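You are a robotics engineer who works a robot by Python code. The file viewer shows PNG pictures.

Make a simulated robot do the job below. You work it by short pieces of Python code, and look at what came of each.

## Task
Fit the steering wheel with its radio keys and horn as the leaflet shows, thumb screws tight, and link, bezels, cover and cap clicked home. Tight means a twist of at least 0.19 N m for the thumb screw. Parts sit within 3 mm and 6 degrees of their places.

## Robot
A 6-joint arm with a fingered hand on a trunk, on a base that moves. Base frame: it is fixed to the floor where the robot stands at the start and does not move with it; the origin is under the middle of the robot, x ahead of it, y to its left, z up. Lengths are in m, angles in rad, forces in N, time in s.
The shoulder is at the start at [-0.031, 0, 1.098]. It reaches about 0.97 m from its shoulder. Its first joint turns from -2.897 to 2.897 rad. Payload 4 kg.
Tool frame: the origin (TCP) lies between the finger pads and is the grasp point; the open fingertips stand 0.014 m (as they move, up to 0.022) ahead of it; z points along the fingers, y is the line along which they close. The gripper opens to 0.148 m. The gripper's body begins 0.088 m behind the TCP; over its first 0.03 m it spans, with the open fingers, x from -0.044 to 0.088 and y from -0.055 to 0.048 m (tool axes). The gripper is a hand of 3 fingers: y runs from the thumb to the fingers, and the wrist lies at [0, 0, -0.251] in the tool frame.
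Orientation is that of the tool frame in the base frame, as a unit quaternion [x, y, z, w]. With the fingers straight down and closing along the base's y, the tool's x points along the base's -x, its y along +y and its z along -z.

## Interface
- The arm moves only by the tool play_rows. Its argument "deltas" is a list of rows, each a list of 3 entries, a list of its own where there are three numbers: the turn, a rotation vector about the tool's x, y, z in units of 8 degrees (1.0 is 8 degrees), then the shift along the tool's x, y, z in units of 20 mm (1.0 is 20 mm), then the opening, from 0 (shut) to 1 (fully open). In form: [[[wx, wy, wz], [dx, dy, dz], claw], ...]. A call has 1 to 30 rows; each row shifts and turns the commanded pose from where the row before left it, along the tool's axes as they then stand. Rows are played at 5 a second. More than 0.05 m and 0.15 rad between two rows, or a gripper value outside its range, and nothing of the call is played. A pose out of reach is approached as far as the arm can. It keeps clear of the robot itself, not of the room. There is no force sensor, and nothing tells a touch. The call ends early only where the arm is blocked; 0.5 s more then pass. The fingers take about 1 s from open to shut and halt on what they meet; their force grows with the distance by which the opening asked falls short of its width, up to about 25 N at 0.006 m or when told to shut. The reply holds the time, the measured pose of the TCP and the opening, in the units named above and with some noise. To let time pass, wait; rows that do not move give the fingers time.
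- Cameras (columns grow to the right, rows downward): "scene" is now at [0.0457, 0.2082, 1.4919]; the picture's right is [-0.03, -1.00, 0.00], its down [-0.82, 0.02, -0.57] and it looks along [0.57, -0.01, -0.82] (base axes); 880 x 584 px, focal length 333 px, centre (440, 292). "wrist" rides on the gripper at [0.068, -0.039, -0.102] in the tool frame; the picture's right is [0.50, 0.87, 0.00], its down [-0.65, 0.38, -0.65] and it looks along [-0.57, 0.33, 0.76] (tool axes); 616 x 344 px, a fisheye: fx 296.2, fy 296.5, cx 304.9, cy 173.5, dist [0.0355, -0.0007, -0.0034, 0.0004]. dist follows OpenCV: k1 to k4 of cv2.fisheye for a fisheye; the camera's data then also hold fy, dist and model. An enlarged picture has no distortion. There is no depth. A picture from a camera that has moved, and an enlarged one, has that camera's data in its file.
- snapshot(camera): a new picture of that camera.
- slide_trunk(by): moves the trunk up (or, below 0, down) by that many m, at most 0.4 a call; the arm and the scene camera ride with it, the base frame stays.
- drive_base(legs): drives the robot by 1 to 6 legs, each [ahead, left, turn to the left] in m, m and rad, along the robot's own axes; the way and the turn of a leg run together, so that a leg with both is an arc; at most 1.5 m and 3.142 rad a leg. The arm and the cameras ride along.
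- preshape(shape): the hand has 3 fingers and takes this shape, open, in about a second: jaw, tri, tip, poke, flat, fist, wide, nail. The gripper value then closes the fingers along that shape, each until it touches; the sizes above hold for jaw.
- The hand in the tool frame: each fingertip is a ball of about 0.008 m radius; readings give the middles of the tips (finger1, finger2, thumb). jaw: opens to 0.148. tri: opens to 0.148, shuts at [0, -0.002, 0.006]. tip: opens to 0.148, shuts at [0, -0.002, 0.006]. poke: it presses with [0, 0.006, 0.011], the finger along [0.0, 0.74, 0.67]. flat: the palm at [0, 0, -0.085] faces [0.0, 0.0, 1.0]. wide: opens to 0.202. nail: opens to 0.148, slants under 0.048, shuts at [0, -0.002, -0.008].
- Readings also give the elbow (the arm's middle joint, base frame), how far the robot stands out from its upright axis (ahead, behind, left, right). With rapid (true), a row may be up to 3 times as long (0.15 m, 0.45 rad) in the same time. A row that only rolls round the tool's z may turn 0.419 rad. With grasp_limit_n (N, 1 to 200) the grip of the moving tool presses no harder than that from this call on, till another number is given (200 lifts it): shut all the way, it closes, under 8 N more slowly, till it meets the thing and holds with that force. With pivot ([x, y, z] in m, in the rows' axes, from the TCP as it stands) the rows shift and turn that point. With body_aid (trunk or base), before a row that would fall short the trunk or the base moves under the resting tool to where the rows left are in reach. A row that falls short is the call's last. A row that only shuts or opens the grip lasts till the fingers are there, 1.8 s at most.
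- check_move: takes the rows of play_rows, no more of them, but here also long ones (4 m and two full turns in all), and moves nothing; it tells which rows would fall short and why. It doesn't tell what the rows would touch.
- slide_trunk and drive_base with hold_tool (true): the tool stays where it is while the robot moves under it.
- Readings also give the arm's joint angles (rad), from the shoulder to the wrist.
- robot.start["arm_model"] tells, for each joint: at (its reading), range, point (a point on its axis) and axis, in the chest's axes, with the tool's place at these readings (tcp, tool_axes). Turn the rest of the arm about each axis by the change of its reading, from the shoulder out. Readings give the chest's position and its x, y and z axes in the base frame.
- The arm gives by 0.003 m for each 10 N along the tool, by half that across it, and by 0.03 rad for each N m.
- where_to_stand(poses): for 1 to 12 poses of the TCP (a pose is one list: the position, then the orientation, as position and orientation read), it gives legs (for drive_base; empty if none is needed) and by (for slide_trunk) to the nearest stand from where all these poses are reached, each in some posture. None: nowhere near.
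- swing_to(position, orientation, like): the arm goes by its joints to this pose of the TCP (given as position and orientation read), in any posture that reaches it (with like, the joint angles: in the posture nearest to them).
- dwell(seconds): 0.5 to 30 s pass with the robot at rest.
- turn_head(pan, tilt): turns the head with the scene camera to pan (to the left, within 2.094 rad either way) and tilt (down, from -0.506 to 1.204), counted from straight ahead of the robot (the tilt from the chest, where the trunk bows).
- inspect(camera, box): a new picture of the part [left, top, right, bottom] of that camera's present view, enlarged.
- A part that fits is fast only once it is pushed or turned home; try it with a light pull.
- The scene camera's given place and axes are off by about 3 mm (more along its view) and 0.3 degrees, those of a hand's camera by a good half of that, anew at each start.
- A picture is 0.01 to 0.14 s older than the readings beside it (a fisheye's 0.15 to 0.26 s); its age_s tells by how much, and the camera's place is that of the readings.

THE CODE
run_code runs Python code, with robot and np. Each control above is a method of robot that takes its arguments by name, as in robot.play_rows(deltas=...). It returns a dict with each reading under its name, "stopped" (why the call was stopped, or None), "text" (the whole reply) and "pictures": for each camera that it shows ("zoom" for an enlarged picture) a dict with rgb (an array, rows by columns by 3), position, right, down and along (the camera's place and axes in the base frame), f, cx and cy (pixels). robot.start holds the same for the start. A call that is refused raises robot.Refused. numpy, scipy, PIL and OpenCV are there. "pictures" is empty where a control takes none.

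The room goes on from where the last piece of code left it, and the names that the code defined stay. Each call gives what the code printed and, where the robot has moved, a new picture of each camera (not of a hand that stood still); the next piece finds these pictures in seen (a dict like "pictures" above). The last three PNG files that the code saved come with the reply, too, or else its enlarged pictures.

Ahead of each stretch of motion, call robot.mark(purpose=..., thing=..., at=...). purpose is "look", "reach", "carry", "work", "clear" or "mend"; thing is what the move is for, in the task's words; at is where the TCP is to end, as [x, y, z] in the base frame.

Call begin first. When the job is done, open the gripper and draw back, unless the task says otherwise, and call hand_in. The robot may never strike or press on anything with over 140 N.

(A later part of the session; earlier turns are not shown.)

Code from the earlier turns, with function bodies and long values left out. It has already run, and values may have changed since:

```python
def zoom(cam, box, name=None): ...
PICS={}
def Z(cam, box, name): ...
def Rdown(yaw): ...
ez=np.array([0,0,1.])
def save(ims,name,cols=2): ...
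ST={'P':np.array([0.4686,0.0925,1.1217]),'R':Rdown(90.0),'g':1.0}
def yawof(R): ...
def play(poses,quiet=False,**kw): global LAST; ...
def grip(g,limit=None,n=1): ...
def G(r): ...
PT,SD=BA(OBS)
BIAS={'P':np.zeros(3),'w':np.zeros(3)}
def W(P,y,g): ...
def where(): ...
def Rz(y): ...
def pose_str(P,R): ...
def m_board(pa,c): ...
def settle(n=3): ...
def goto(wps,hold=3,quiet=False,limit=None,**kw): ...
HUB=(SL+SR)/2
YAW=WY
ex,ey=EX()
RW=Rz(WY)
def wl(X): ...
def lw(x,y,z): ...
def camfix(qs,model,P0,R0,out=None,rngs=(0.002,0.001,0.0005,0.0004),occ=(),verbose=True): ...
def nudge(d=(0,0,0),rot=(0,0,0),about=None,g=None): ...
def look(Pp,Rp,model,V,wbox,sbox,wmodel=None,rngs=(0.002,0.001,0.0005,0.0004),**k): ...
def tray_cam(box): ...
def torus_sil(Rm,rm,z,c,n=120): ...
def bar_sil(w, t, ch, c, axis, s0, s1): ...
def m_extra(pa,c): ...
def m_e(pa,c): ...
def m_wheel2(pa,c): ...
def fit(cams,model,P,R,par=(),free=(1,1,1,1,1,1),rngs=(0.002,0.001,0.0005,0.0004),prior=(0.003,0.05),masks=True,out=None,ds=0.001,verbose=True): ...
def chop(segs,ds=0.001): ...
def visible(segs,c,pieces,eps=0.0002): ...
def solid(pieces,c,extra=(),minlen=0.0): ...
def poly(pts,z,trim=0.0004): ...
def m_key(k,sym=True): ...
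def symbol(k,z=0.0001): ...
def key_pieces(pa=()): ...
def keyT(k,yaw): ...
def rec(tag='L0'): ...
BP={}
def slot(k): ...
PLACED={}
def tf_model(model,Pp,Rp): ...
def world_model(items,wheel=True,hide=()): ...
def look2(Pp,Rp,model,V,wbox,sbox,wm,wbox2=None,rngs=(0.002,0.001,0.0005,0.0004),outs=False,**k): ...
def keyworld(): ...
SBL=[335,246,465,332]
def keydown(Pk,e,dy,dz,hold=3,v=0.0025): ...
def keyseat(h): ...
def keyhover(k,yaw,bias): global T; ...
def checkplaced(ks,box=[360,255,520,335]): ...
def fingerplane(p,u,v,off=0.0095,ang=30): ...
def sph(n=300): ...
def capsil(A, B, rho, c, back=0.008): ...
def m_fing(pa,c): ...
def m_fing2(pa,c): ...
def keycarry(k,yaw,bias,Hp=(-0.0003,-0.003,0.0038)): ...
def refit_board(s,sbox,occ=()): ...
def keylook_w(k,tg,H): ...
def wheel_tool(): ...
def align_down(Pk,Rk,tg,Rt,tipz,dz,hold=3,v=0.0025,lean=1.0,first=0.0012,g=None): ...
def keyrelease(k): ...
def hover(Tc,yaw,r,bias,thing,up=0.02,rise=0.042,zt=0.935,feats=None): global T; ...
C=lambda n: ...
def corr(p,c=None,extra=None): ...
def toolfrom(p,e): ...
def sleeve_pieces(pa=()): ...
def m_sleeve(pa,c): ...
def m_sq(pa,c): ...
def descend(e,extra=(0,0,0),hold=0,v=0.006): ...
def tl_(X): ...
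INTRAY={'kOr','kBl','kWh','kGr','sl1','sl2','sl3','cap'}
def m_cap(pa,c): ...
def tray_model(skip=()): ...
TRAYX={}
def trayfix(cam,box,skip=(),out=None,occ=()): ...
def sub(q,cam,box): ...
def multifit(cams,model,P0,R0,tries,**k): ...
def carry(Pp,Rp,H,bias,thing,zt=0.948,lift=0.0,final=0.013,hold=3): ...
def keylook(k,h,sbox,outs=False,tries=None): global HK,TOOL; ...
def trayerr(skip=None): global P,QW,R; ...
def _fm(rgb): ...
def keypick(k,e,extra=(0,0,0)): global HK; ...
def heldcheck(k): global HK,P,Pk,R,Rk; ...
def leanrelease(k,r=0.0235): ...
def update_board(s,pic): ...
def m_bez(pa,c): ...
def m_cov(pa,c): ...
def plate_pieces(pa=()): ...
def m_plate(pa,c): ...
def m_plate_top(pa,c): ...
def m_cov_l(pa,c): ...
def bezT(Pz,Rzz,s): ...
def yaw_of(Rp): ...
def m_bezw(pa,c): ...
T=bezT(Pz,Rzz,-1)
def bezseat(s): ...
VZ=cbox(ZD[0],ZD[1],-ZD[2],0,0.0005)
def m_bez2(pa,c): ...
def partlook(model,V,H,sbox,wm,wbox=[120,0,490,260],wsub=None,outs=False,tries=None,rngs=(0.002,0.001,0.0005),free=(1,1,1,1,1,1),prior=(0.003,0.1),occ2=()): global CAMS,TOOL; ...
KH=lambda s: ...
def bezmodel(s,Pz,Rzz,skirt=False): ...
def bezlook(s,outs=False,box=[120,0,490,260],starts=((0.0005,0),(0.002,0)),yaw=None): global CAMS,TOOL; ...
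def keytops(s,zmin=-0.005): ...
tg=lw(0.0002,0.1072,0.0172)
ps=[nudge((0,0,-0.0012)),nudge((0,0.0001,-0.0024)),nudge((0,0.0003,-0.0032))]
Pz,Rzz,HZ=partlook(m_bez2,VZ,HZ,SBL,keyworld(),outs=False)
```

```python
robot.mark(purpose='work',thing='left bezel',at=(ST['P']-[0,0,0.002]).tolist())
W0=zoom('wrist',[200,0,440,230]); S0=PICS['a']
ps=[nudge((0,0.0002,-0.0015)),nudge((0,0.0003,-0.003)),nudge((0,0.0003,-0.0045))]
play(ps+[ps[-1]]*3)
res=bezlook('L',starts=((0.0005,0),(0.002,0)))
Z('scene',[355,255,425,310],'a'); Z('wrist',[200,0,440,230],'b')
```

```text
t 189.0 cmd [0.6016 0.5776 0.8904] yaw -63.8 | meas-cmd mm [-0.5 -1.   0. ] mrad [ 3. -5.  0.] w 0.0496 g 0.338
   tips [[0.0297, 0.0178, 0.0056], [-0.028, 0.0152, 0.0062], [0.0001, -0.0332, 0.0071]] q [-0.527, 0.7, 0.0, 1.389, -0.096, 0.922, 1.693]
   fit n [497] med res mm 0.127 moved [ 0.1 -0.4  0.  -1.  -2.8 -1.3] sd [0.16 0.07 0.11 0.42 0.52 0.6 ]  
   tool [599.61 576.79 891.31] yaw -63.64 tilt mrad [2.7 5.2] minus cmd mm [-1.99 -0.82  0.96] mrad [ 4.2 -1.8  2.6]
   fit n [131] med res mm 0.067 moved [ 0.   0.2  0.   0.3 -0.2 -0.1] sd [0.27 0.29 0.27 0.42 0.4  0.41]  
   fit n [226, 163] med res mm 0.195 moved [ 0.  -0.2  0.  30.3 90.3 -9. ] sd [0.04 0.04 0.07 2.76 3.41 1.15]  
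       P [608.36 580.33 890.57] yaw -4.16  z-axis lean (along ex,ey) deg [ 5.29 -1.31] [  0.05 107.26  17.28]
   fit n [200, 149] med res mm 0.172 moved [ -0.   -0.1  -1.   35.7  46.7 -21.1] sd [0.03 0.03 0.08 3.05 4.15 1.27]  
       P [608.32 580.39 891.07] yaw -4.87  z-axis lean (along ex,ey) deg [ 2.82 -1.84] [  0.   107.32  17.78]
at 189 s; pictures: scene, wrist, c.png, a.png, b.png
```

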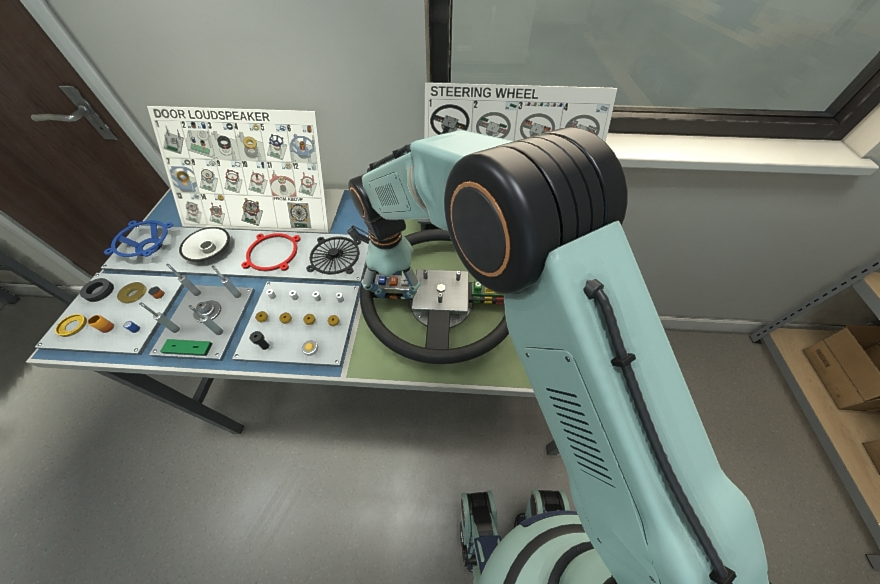

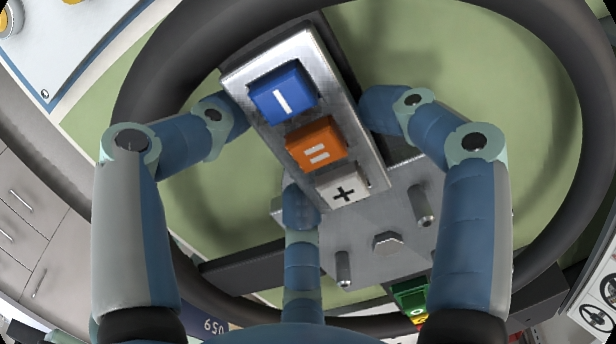

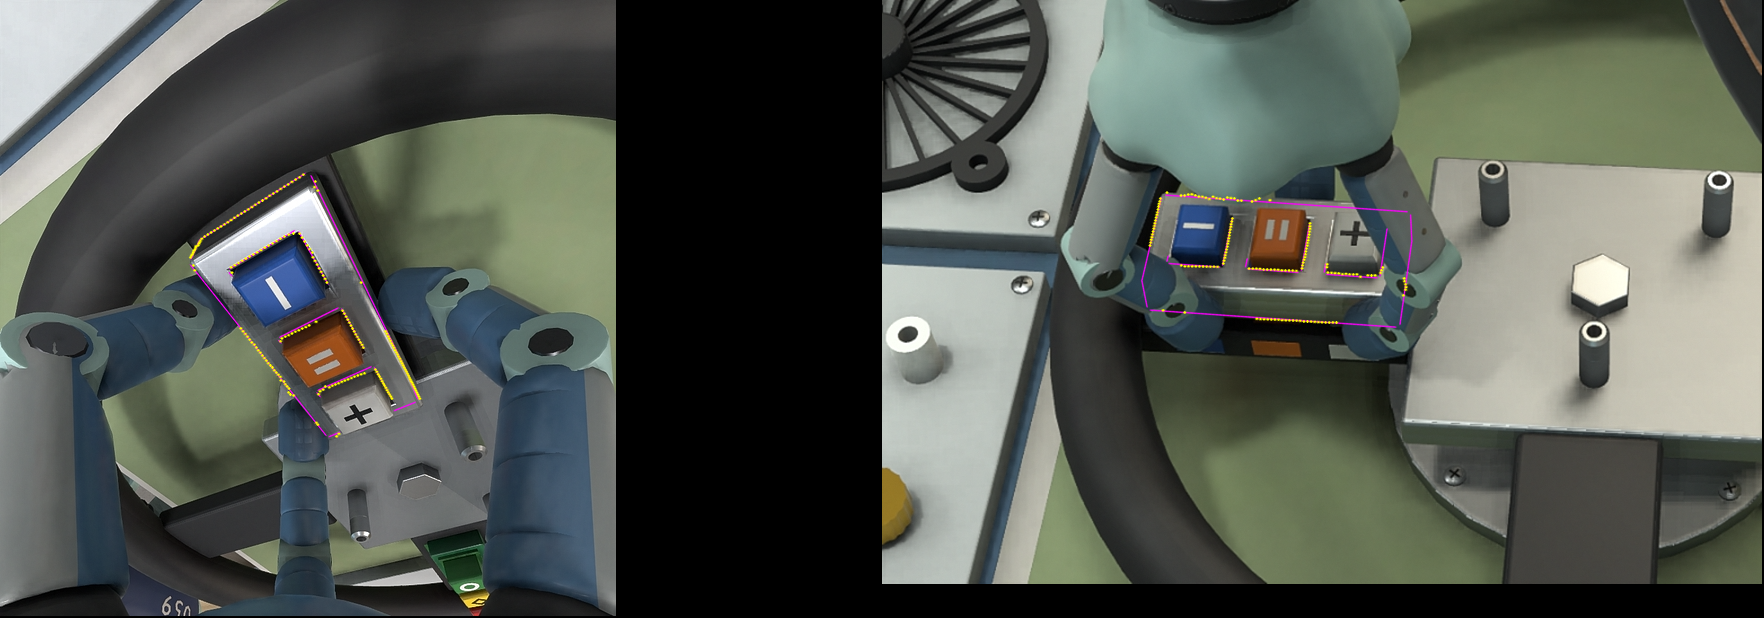

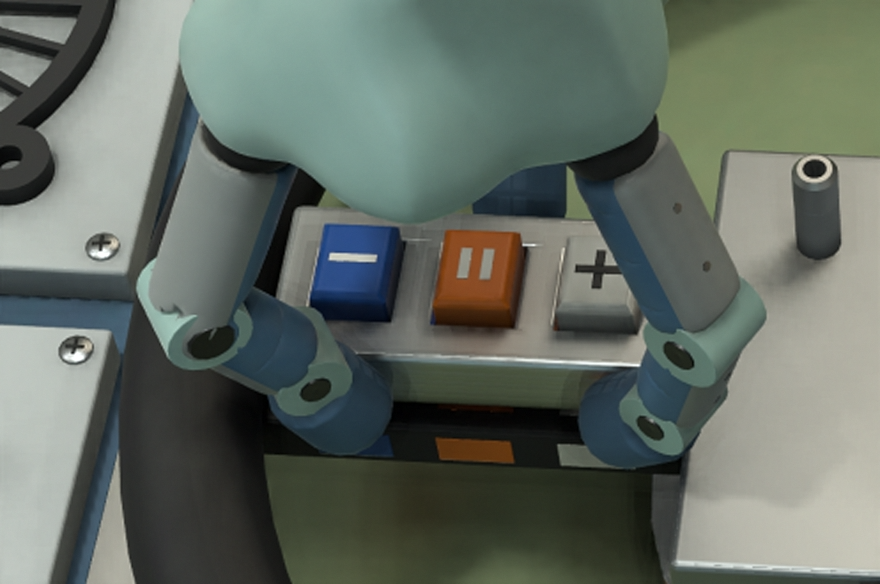

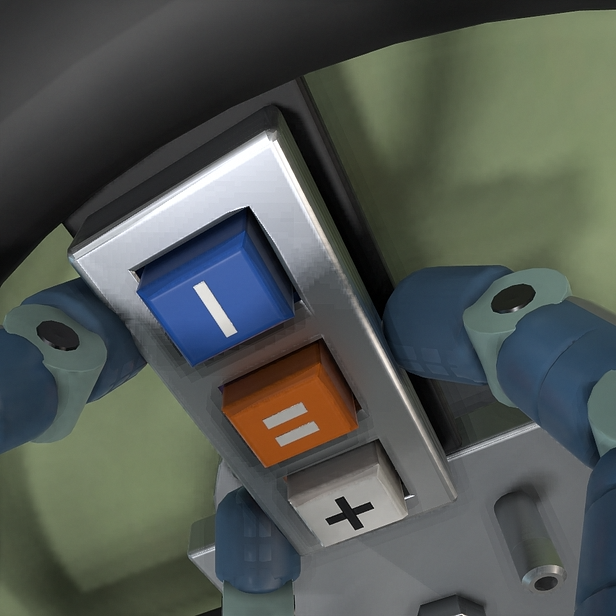

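```python
def toppress(Pc,yawp,zc,force=25,y0=0.0,ropen=0.038,bias=(-0.0019,-0.0008,0.0)):
    """from the side grip on a bezel: fingertips onto its top edges, press"""
    BIAS['P']=np.array(bias); BIAS['w']=np.zeros(3); Rn=Rdown(yawp-60)
    Tp=np.r_[(Pc+Rz(yawp)@[-0.0066,y0,0])[:2],zc]
    grip(G(ropen),limit=25)
    a=W(Tp+[0,0,0.003],Rn,G(0.0266)); P0=ST['P'].copy(); H=a[0][2]-P0[2]
    ps=[(P0+[0,0,H*u],ST['R'],G(ropen)) for u in (0.25,0.6)]+[(np.r_[(0.5*P0+0.5*a[0])[:2],P0[2]+0.9*H],a[1],G(ropen)),(a[0],a[1],G(0.031)),a,a]
    d=0.003+force*0.0003; n=int(np.ceil(d/0.003))
    ps+=[(a[0]-ez*d*(i+1)/n,a[1],a[2]) for i in range(n)]
    return play(ps+[ps[-1]]*3)
toppress(lw(0.0002,0.1071,0),-4.3,0.9074)
res=bezlook('L',starts=((0.0005,0),(0.002,0)))
S1=PICS['a']; Z('scene',[355,255,425,310],'a'); Z('wrist',[200,0,440,230],'b')
```

```text
t 190.2 cmd [0.6016 0.5776 0.8904] yaw -63.8 | meas-cmd mm [-0.4 -1.  -0.5] mrad [ 3. -5.  0.] w 0.0597 g 0.405
   tips [[0.0326, 0.0191, 0.0058], [-0.0328, 0.0177, 0.0062], [0.0001, -0.0384, 0.0063]] q [-0.527, 0.702, 0.0, 1.389, -0.096, 0.922, 1.693]
t 193.8 cmd [0.6038 0.5814 0.8999] yaw -64.3 | meas-cmd mm [-0.9 -0.3  6.4] mrad [ 4. -1.  1.] w 0.037 g 0.251
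   tips [[0.0228, 0.0127, 0.0042], [-0.0219, 0.012, 0.0046], [0.0, -0.0262, 0.0059]] q [-0.532, 0.689, 0.0, 1.361, -0.093, 0.958, 1.702]
   fit n [545] med res mm 0.108 moved [ 1.  -0.   0.3 -3.8 -2.1 -0.1] sd [0.15 0.07 0.11 0.42 0.46 0.52]  
   tool [602.   580.52 907.09] yaw -64.17 tilt mrad [6.2 3.3] minus cmd mm [-1.81 -0.92  7.19] mrad [6.2 3.3 2.3]
   fit n [148] med res mm 0.070 moved [ 0.1  0.3 -0.1  0.2 -0.1 -0.1] sd [0.27 0.29 0.28 0.41 0.4  0.42]  
   fit n [202, 174] med res mm 0.249 moved [  0.2  -0.1  -0.    5.5 -10.4 -15.5] sd [0.04 0.04 0.06 2.24 3.93 1.41]  
       P [608.57 580.37 890.52] yaw -4.60  z-axis lean (along ex,ey) deg [-0.57 -0.36] [  0.25 107.33  17.23]
   fit n [230, 172] med res mm 0.292 moved [  0.1   0.1  -1.2   2.8   1.6 -23. ] sd [0.04 0.04 0.06 2.07 3.7  1.4 ]  
       P [608.38 580.55 890.82] yaw -5.02  z-axis lean (along ex,ey) deg [ 0.11 -0.15] [  0.05 107.49  17.53]
at 194 s; pictures: scene, wrist, c.png, a.png, b.png
```

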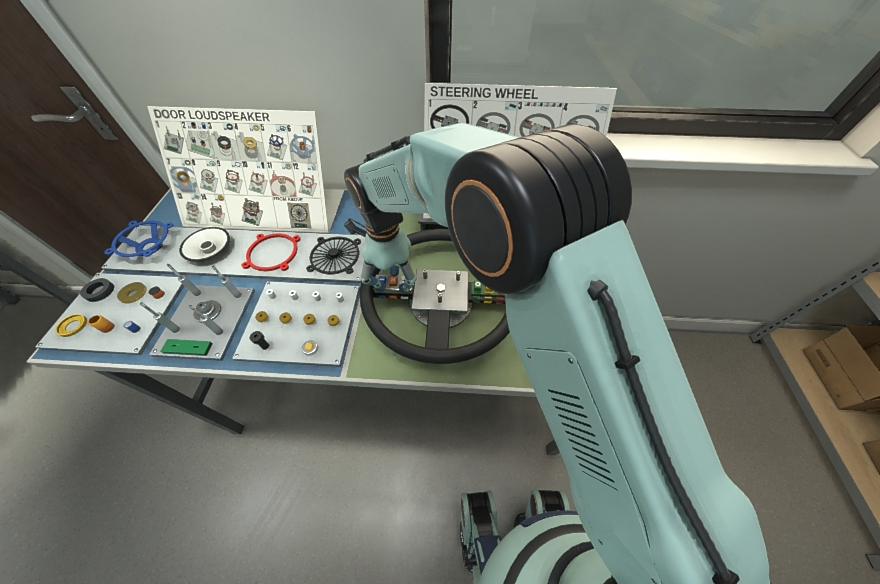

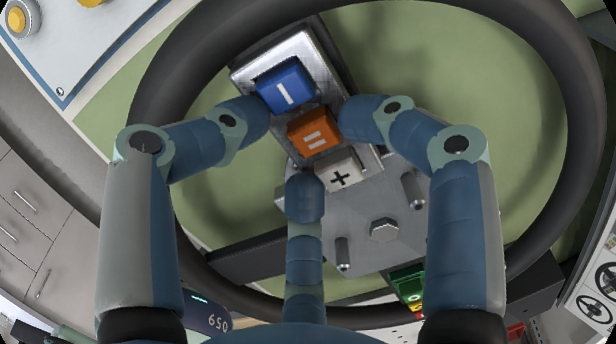

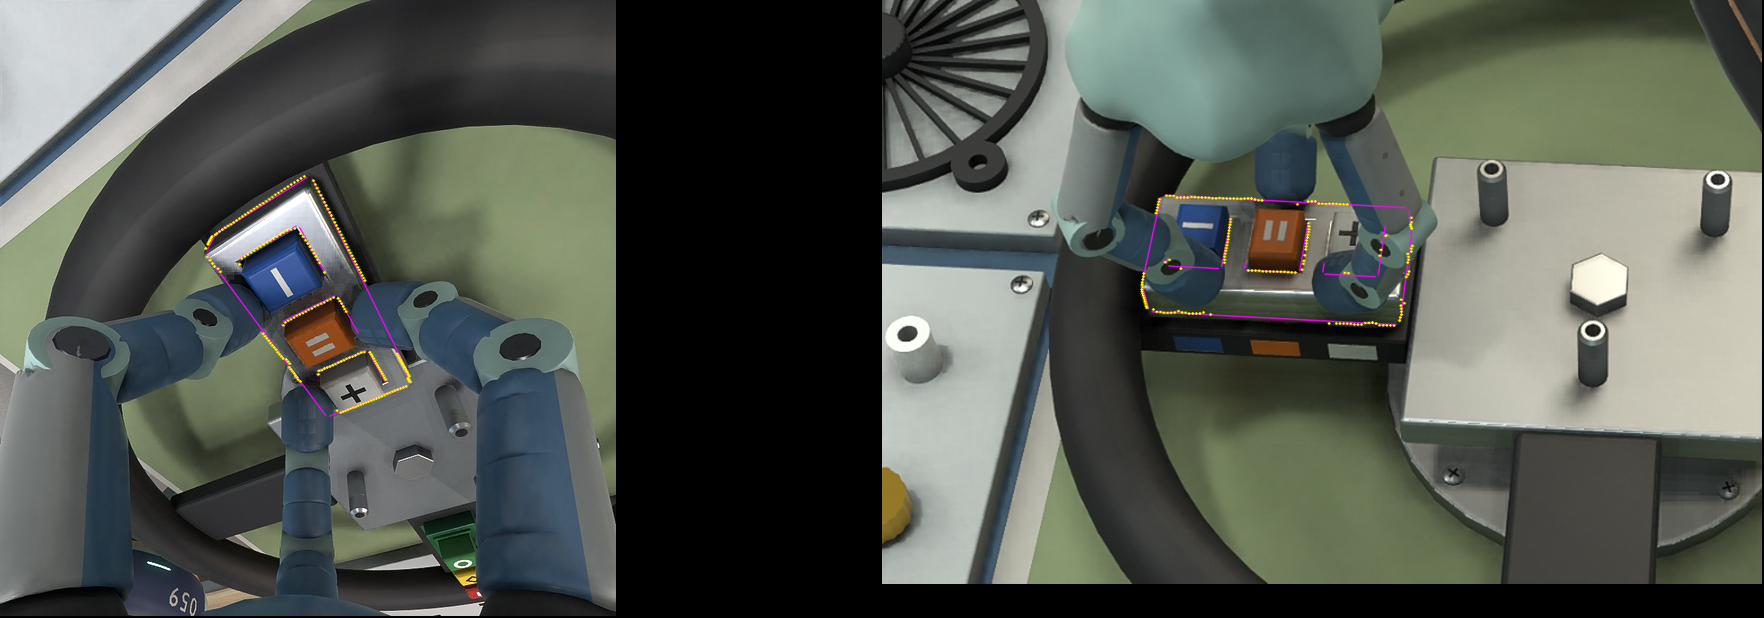

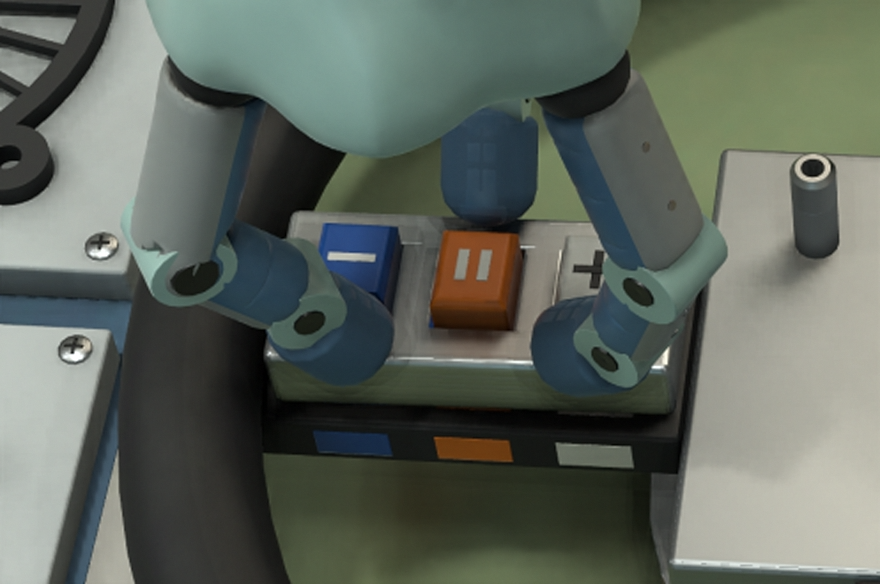

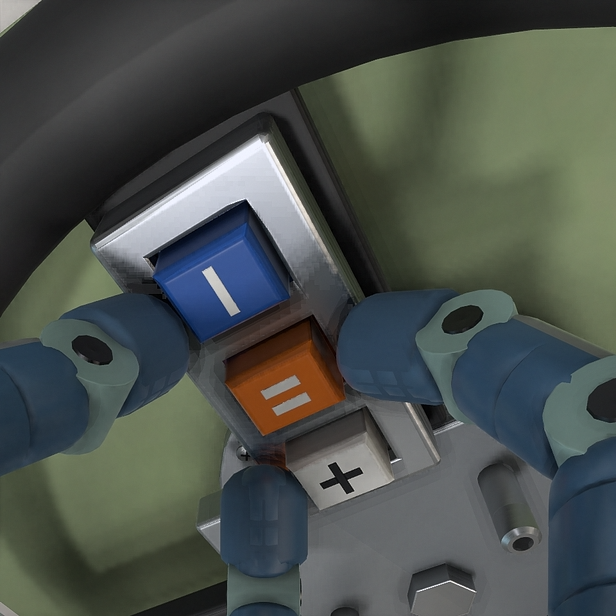

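```python
def bezpull(Pc,yawp,ys,force=24,bias=(-0.0019,-0.0008,0.0),zg=0.8925,ropen=0.039):
    BIAS['P']=np.array(bias); Rn=Rdown(yawp-60)
    Tg=np.r_[(Pc+Rz(yawp)@[-0.0086,ys,0])[:2],zg]; u=force*0.0003+0.002
    play([nudge((0,0,u/2)),nudge((0,0,u))],quiet=True)
    a=W(Tg,Rn,G(ropen))
    ps=[(ST['P'],ST['R'],G(0.035)),(np.r_[(0.4*ST['P']+0.6*a[0])[:2],ST['P'][2]],a[1],G(ropen)),(np.r_[a[0][:2],ST['P'][2]-0.002],a[1],G(ropen))]
    z0=ps[-1][0][2]; ps+=[(np.r_[a[0][:2],z0+(a[0][2]-z0)*u],a[1],G(ropen)) for u in (0.35,0.75,1,1)]
    play(ps,quiet=True)
    grip(G(0.0335),limit=4); play(settle(2))
    s0=zoom('scene',[355,255,425,310] if Pc[1]>HUB[1] else [455,262,525,317])
    play([nudge((0,0,0.0015)),nudge((0,0,0.0035))]+[nudge((0,0,0.0035))]*3)
    s1=zoom('scene',[355,255,425,310] if Pc[1]>HUB[1] else [455,262,525,317]); save([s0['rgb'],s1['rgb']],'a.png',2)
bezpull(lw(0.0001,0.1074,0),-4.7,-0.005)
res=bezlook('L',starts=((0.0005,0),(0.003,0)))
Z('wrist',[200,0,440,230],'b')
```

```text
t 197.3 cmd [0.6013 0.577  0.8925] yaw -64.7 | meas-cmd mm [-0.9 -0.4 -0.9] mrad [ 2.  2. -0.] w 0.0535 g 0.345
   tips [[0.0308, 0.0179, 0.0061], [-0.0289, 0.0157, 0.0041], [0.0001, -0.0348, 0.0061]] q [-0.527, 0.695, 0.0, 1.395, -0.096, 0.92, 1.709]
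t 197.8 cmd [0.6013 0.577  0.8925] yaw -64.7 | meas-cmd mm [-1.  -0.4 -1. ] mrad [ 2.  2. -0.] w 0.0533 g 0.345
   tips [[0.0308, 0.0179, 0.0061], [-0.0279, 0.015, 0.005], [0.0005, -0.0338, 0.0058]] q [-0.527, 0.695, 0.0, 1.395, -0.096, 0.92, 1.709]
t 198.9 cmd [0.6013 0.577  0.896 ] yaw -64.7 | meas-cmd mm [-1.4  0.5 -2.8] mrad [-1.  4.  2.] w 0.0531 g 0.345
   tips [[0.0308, 0.0179, 0.0061], [-0.0279, 0.015, 0.005], [0.0005, -0.0338, 0.0058]] q [-0.527, 0.693, 0.0, 1.393, -0.096, 0.927, 1.709]
   fit n [483] med res mm 0.141 moved [ 0.9 -0.9 -0.2 -1.5 -5.3 -1.2] sd [0.16 0.07 0.11 0.44 0.53 0.61]  
   tool [598.7  576.03 894.28] yaw -64.54 tilt mrad [1.4 6.2] minus cmd mm [-2.65 -0.95 -1.72] mrad [1.4 6.2 2.8]
   fit n [134] med res mm 0.070 moved [ 0.1  0.3 -0.   0.3 -0.2 -0.1] sd [0.27 0.29 0.27 0.42 0.4  0.42]  
   fit n [239, 137] med res mm 0.179 moved [  0.2   0.1   0.4   5.1 -47.9  -6.3] sd [0.03 0.04 0.06 2.21 3.2  1.  ]  
       P [608.54 580.57 890.95] yaw -4.08  z-axis lean (along ex,ey) deg [-2.71 -0.52] [  0.21 107.52  17.66]
   fit n [245, 137] med res mm 0.178 moved [  0.2   0.1  -2.1   5.  -48.1  -6.3] sd [0.03 0.04 0.06 2.16 3.19 1.  ]  
       P [608.54 580.59 890.95] yaw -4.08  z-axis lean (along ex,ey) deg [-2.72 -0.51] [  0.2  107.54  17.66]
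at 199 s; pictures: scene, wrist, a.png, c.png, b.png
```

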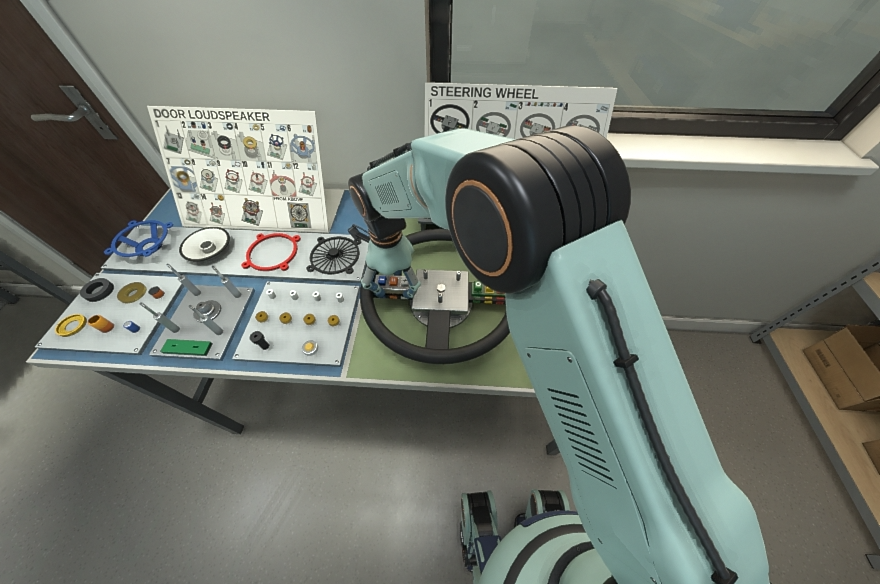

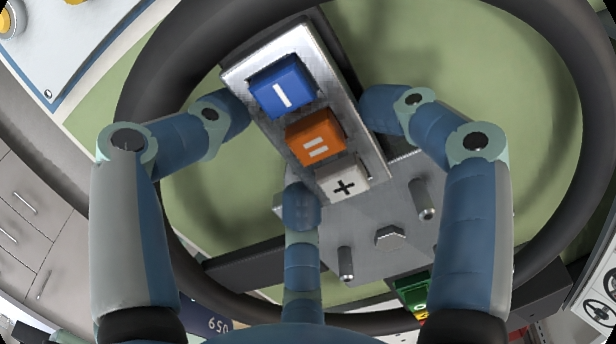

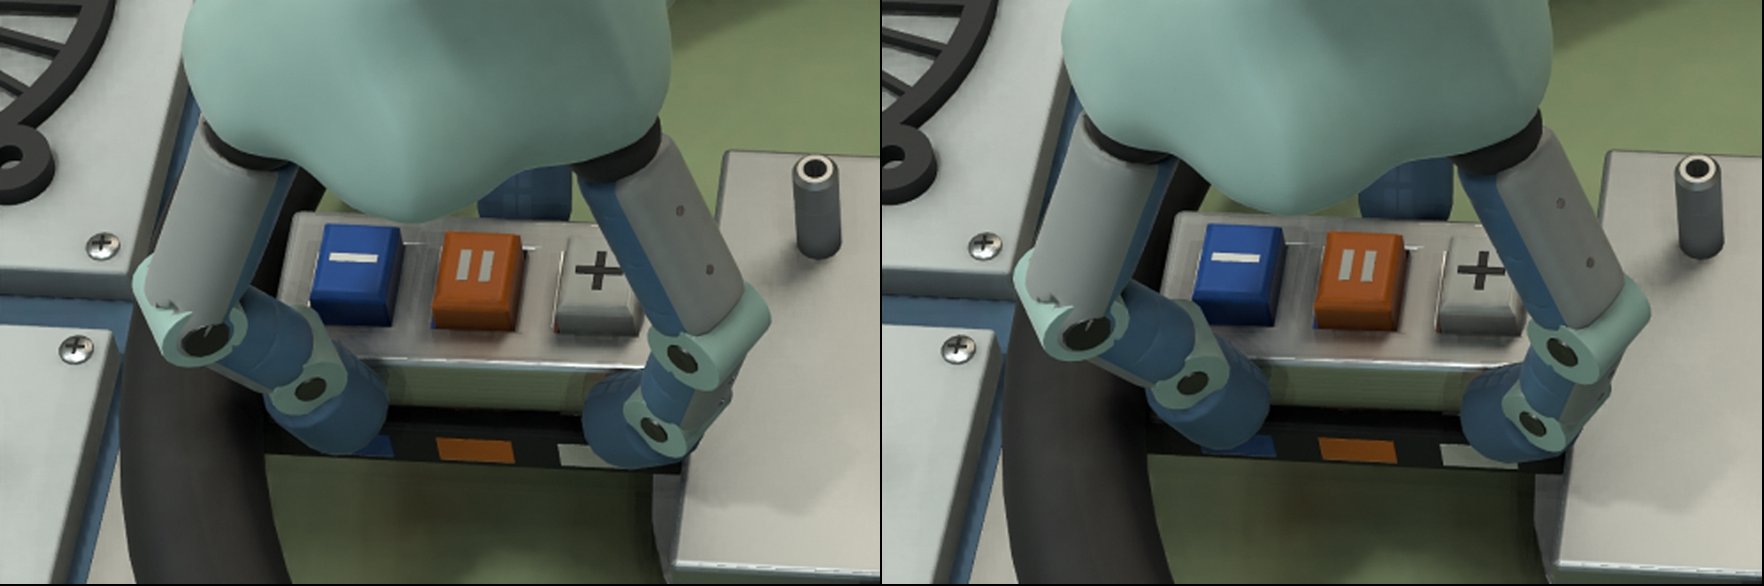

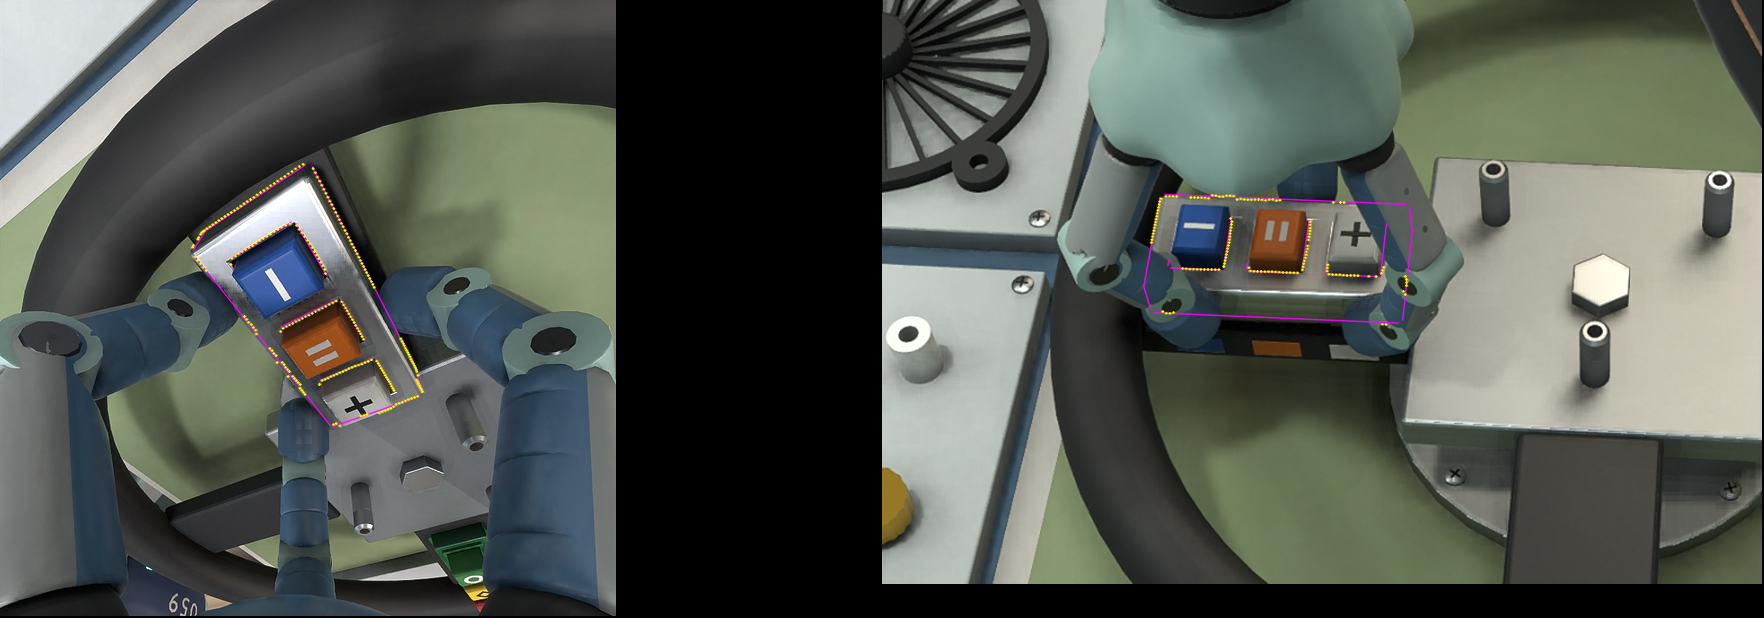

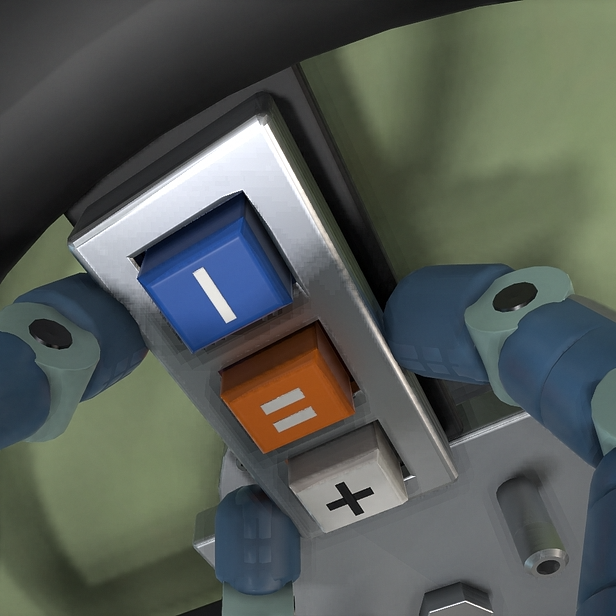

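```python
robot.mark(purpose='clear',thing='left bezel',at=(ST['P']+[0,0,0.04]).tolist())
play([(ST['P']-[0,0,0.001],ST['R'],G(0.039))]*2,quiet=True,grasp_limit_n=25)
BZ={'L':(lw(0.0,0.1074,0.0171),Rz(YAW))}
def keyworld():
    items=[(BP[s][0],BP[s][1],m_board) for s in 'LR' if s not in BZ]+[v for v in PLACED.values()]
    hide=[V@Rp.T+Pp for Pp,Rp,m in PLACED.values() for V in key_pieces()]+[VZ@Rp.T+Pp for Pp,Rp in BZ.values()]
    return world_model(items,hide=hide)
print(PT['z1'],yawof(Rz1),INTRAY,TRAYX)
Tc=np.r_[(PT['z1']+Rz1@[-0.0447,0,0])[:2],0.8621]
e=hover(Tc,-63.3,0.042,(-0.0012,-0.0017,-0.0014),'right bezel',up=0.012,rise=0.036,zt=0.937)
qs=trayfix('scene',[525,245,670,340])
P1,R1,_=fit([QW,qs],m_bezw,PT['z1'],Rz1,free=(1,1,0,0,0,1),rngs=(0.002,0.001,0.0005,0.0004),out='c.png'); print(pose_str(P1,R1))
```

```text
[0.6083 0.207  0.8489] 86.65876767704962 {'sl1', 'sl2', 'sl3', 'cap'} {'plate': (array([0.6896, 0.0457, 0.8362]), <function m_plate_top at 0x7f59875e1da0>), 'cov': (array([0.7017, 0.1852, 0.894 ]), <function m_cov_l at 0x7f59875e02c0>)}
t 203.5 cmd [0.5649 0.2113 0.8755] yaw -63.3 | meas-cmd mm [-0.5  0.5 -0.4] mrad [-3.  3.  2.] w 0.0669 g 0.459
   tips [[0.0363, 0.0219, 0.0063], [-0.0362, 0.021, 0.0059], [0.0002, -0.0418, 0.0059]] q [0.143, 0.476, 0.0, 1.862, 0.033, 0.651, 0.935]
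   fit n [549] med res mm 0.091 moved [ 0.5 -0.3 -0.7  0.8 -0.9  1.7] sd [0.08 0.05 0.07 0.32 0.39 0.23]  
   tool [562.98 210.21 874.73] yaw -63.23 tilt mrad [-3.6  5. ] minus cmd mm [-1.95 -1.12 -0.77] mrad [-3.6  5.   1.2]
err [-0.79  0.51 12.63]
   fit n [699] med res mm 0.109 moved [ 0.1 -0.2 -0.6  0.2 -0.2  0.8] sd [0.22 0.2  0.27 0.32 0.29 0.16]  
   fit n [304, 209] med res mm 0.272 moved [ 0.2 -0.2  0.   0.   0.  -8.5] sd [0.03 0.03 1.08]  
P [608.57 206.87 848.86] yaw -3.83  z-axis lean (along ex,ey) deg [0. 0.]
at 204 s; pictures: scene, wrist, c.png
```

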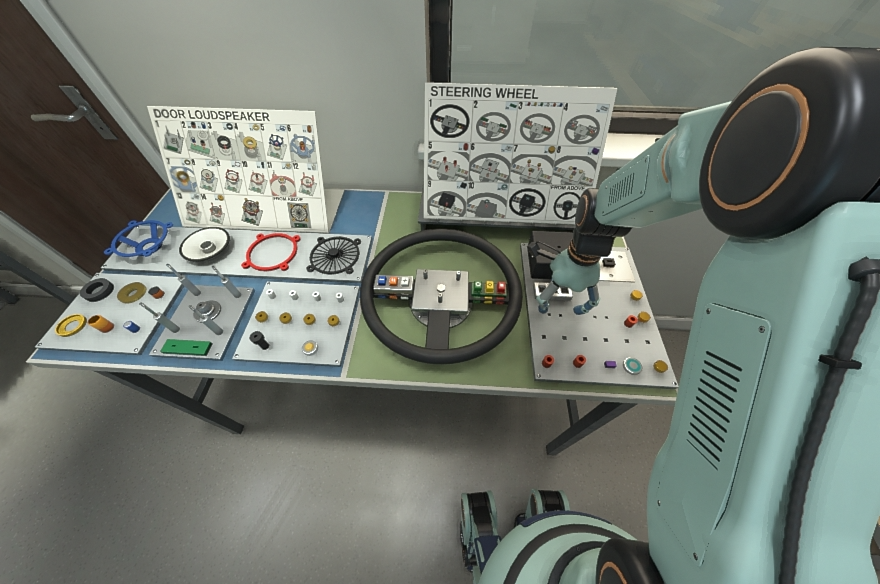

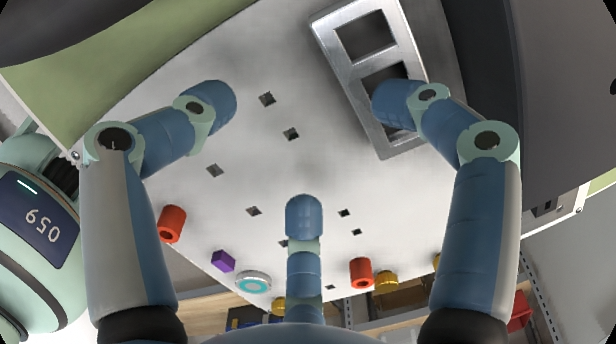

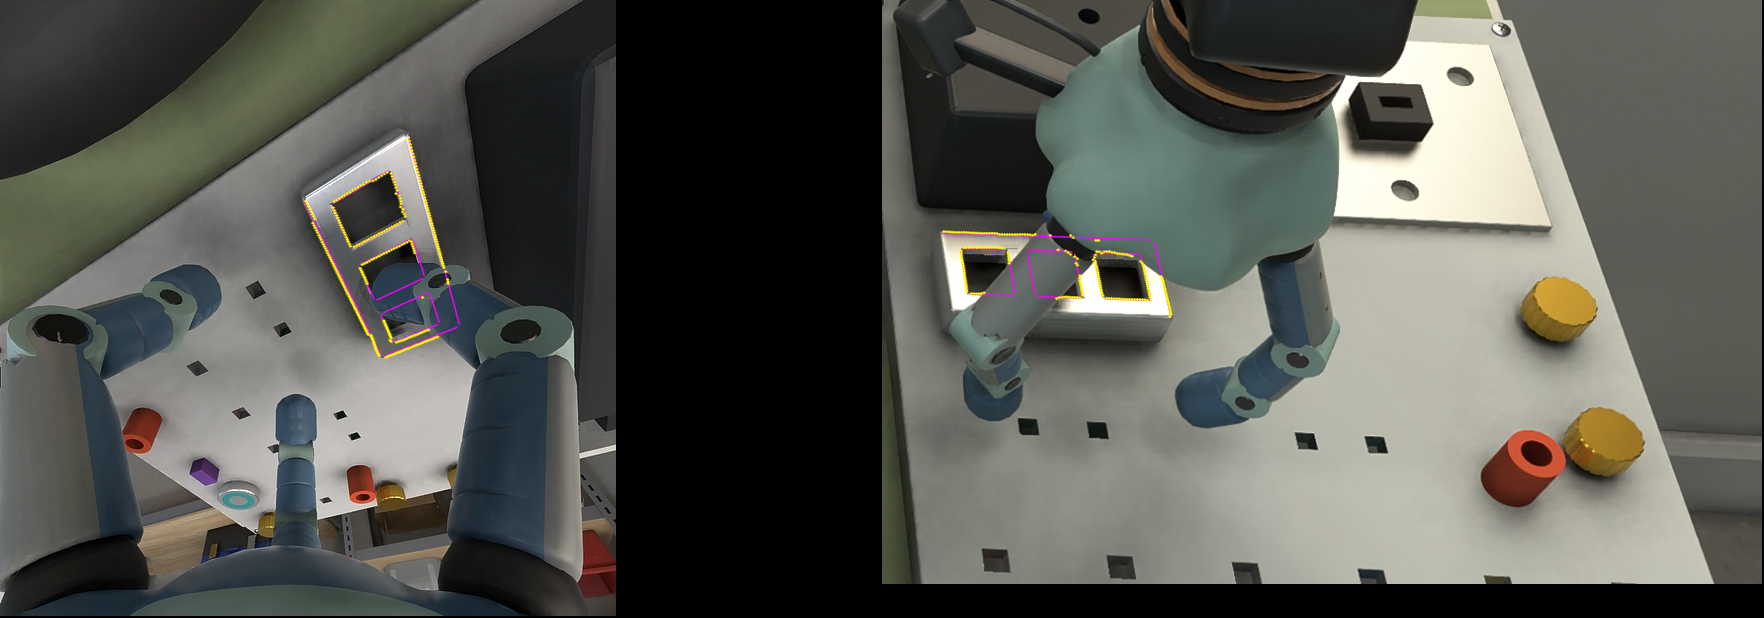

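```python
KEEP={}
def keep(name,cam,box,ref):
    q=zoom(cam,box); KEEP[name]=sub(ref,cam,box); return KEEP[name]
KEEP['s_far']=qs; KEEP['w_bez']=QW
qn=trayfix('scene',[525,295,680,385]); KEEP['s_near']=qn
for nm,box,ref in (('s_sock',[585,240,645,285],qs),('s_scr23',[615,285,665,333],qs),('s_link',[598,350,675,380],qn)): KEEP[nm]=sub(ref,'scene',box)
KEEP['w_link']=sub(QW,'wrist',[200,235,300,320]); KEEP['w_scr']=sub(QW,'wrist',[340,235,450,300])
PT['z1']=P1; Rz1=R1
descend(e,extra=(0.0002,-0.0002,0))
robot.mark(purpose='work',thing='right bezel',at=(T-ex*0.031).tolist())
goto([nudge((-0.031,0,0))],v=0.008,vstart=0.003,vend=0.003,acc=0.0025,hold=3)
T=T-ex*0.031; e=trayerr()
qs=trayfix('scene',[525,245,670,340])
P1,R1=multifit([QW,qs],m_bezw,PT['z1']-ex*0.028,Rz1,[np.r_[ex*d,0,0,a] for d in (-0.002,0,0.002) for a in (0,)] if False else None,free=(1,1,0,0,0,1)) if False else (PT['z1']-ex*0.028,Rz1)
P1,R1,_=fit([QW,qs],m_bezw,P1,R1,free=(1,1,0,0,0,1),rngs=(0.003,0.002,0.001,0.0005,0.0004),out='c.png'); print(pose_str(P1,R1))
```

```text
   fit n [654] med res mm 0.082 moved [ 0.3  0.  -0.1 -0.1  0.4  1.1] sd [0.24 0.2  0.27 0.33 0.36 0.22]  
t 206.4 cmd [0.535  0.2132 0.8629] yaw -63.3 | meas-cmd mm [-0.6 -1.2 -1.7] mrad [-3.  3.  2.] w 0.0669 g 0.459
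   tips [[0.0363, 0.0219, 0.0063], [-0.0362, 0.021, 0.0059], [0.0002, -0.0418, 0.0059]] q [0.15, 0.45, 0.0, 1.974, 0.038, 0.567, 0.922]
   fit n [662] med res mm 0.093 moved [-0.1 -1.3  0.4  2.4  0.2 -0.7] sd [0.09 0.04 0.05 0.28 0.39 0.23]  
   tool [533.04 211.3  862.65] yaw -63.19 tilt mrad [-3.1  3.1] minus cmd mm [-1.93 -1.89 -0.22] mrad [-3.1  3.1  1.8]
err [ 0.28 -0.96  0.55]
   fit n [674] med res mm 0.131 moved [ 0.6 -0.3 -0.7  0.3 -0.1  0.5] sd [0.25 0.19 0.25 0.3  0.3  0.19]  
   fit n [248, 145] med res mm 0.121 moved [-0.5 -0.7  0.   0.   0.  -7.6] sd [0.03 0.03 1.04]  
P [580.18 208.56 848.86] yaw -4.26  z-axis lean (along ex,ey) deg [0. 0.]
at 206 s; pictures: scene, wrist, c.png
```

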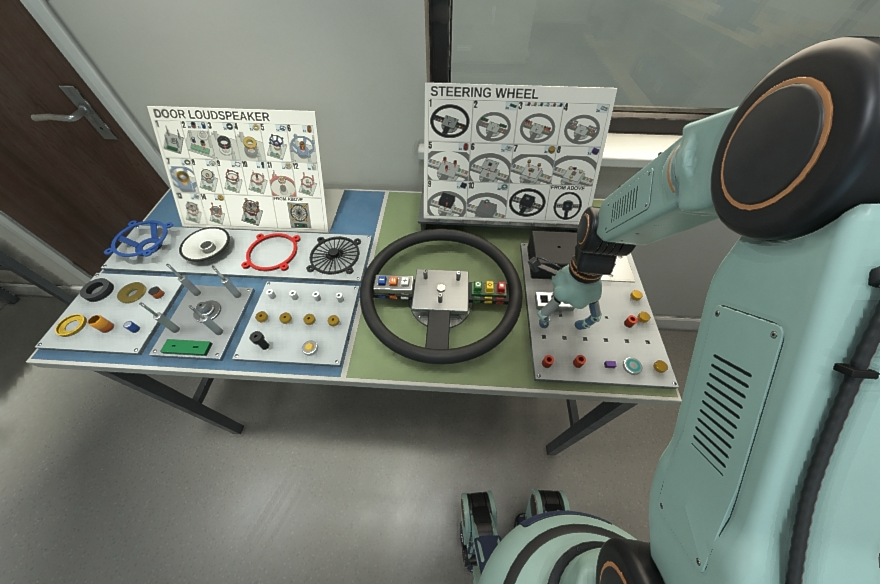

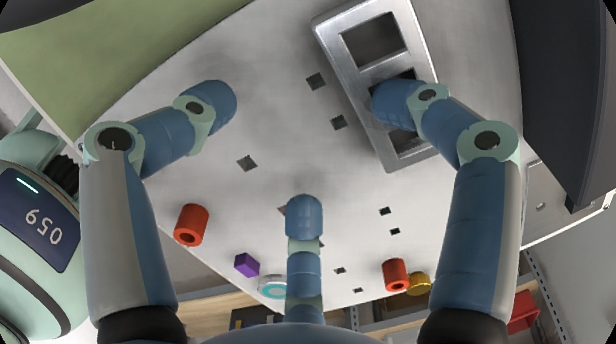

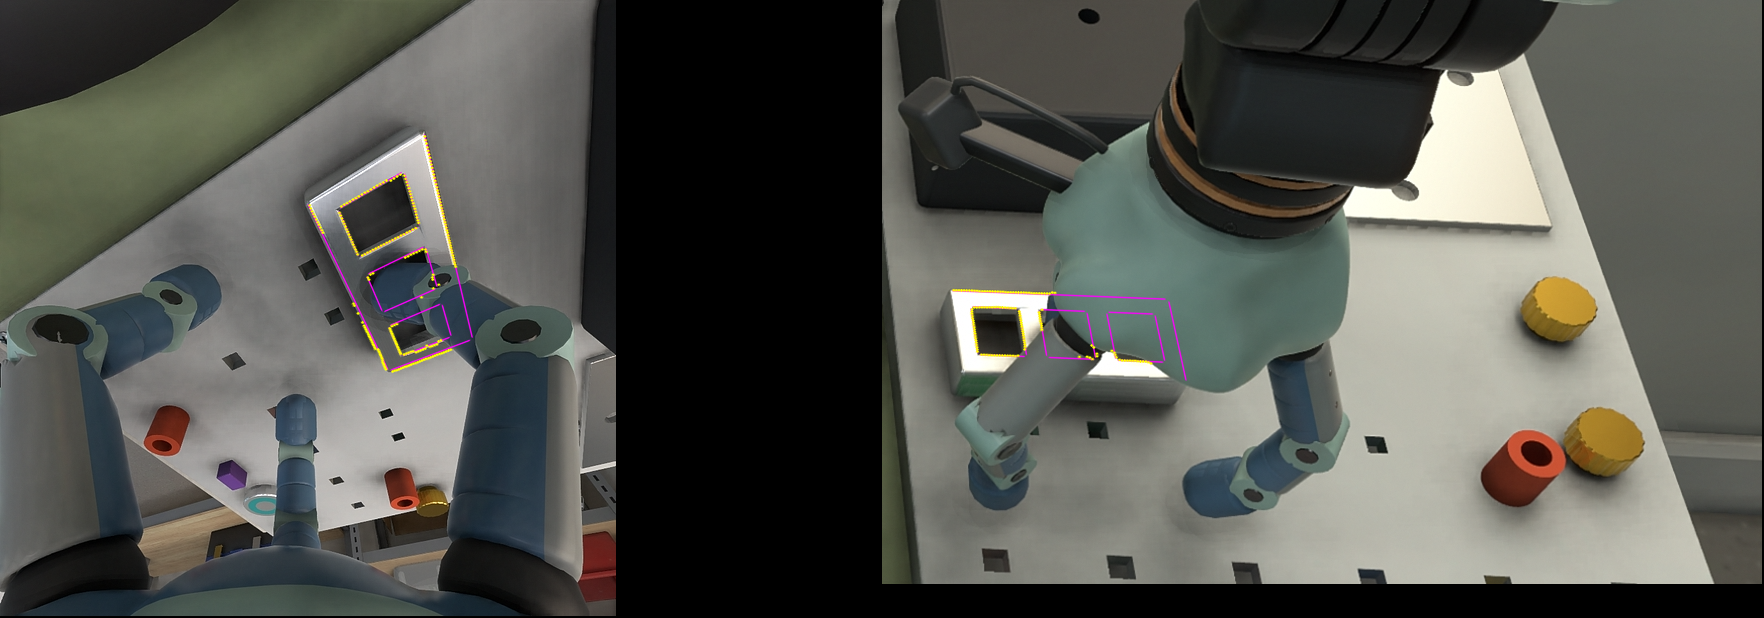

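```python
PT['z1']=P1; Rz1=R1; yz=-4.26
T=np.r_[(P1+R1@[-0.009,0.0045,0])[:2],0.8520]; BIAS['P']=np.array([-0.0018,-0.0015,-0.0005]); BIAS['w']=np.array([-0.003,0.003,0.0015])
robot.mark(purpose='reach',thing='right bezel',at=T.tolist())
goto([nudge((0.001,0,0.009)),W(T+[0,0,0.0185],yz-60,G(0.042)),W(T+[0,0,0.0105],yz-60,G(0.042))],v=0.012,vstart=0.003,vend=0.003,acc=0.004,blend=0.006)
e=trayerr()
qs=trayfix('scene',[525,245,670,340])
P1,R1,_=fit([QW,qs],m_bezw,P1,R1,free=(1,1,0,0,0,1),rngs=(0.002,0.001,0.0005,0.0004),out='c.png'); print(pose_str(P1,R1))
```

```text
t 208.7 cmd [0.5733 0.2152 0.863 ] yaw -64.3 | meas-cmd mm [-0.4 -0.9 -1.3] mrad [ 5. -3. -2.] w 0.0669 g 0.459
   tips [[0.0363, 0.0219, 0.0063], [-0.0362, 0.021, 0.0059], [0.0002, -0.0418, 0.0059]] q [0.14, 0.513, 0.0, 1.841, 0.047, 0.63, 0.949]
   fit n [465] med res mm 0.084 moved [-0.   0.2  0.3  1.6 -1.7  0.7] sd [0.08 0.04 0.08 0.32 0.39 0.21]  
   tool [571.27 213.1  862.14] yaw -64.53 tilt mrad [ 4.9 -3.5] minus cmd mm [-2.07 -2.12 -0.86] mrad [ 1.9 -0.5 -3.2]
err [-0.22 -0.64 10.14]
   fit n [701] med res mm 0.103 moved [-0.  -0.2 -0.5  0.2 -0.2  1. ] sd [0.21 0.2  0.28 0.32 0.29 0.16]  
   fit n [291, 273] med res mm 0.245 moved [ 0.1 -0.2  0.   0.   0.   4.2] sd [0.03 0.02 1.31]  
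P [580.29 208.35 848.86] yaw -4.02  z-axis lean (along ex,ey) deg [0. 0.]
at 209 s; pictures: scene, wrist, c.png
```

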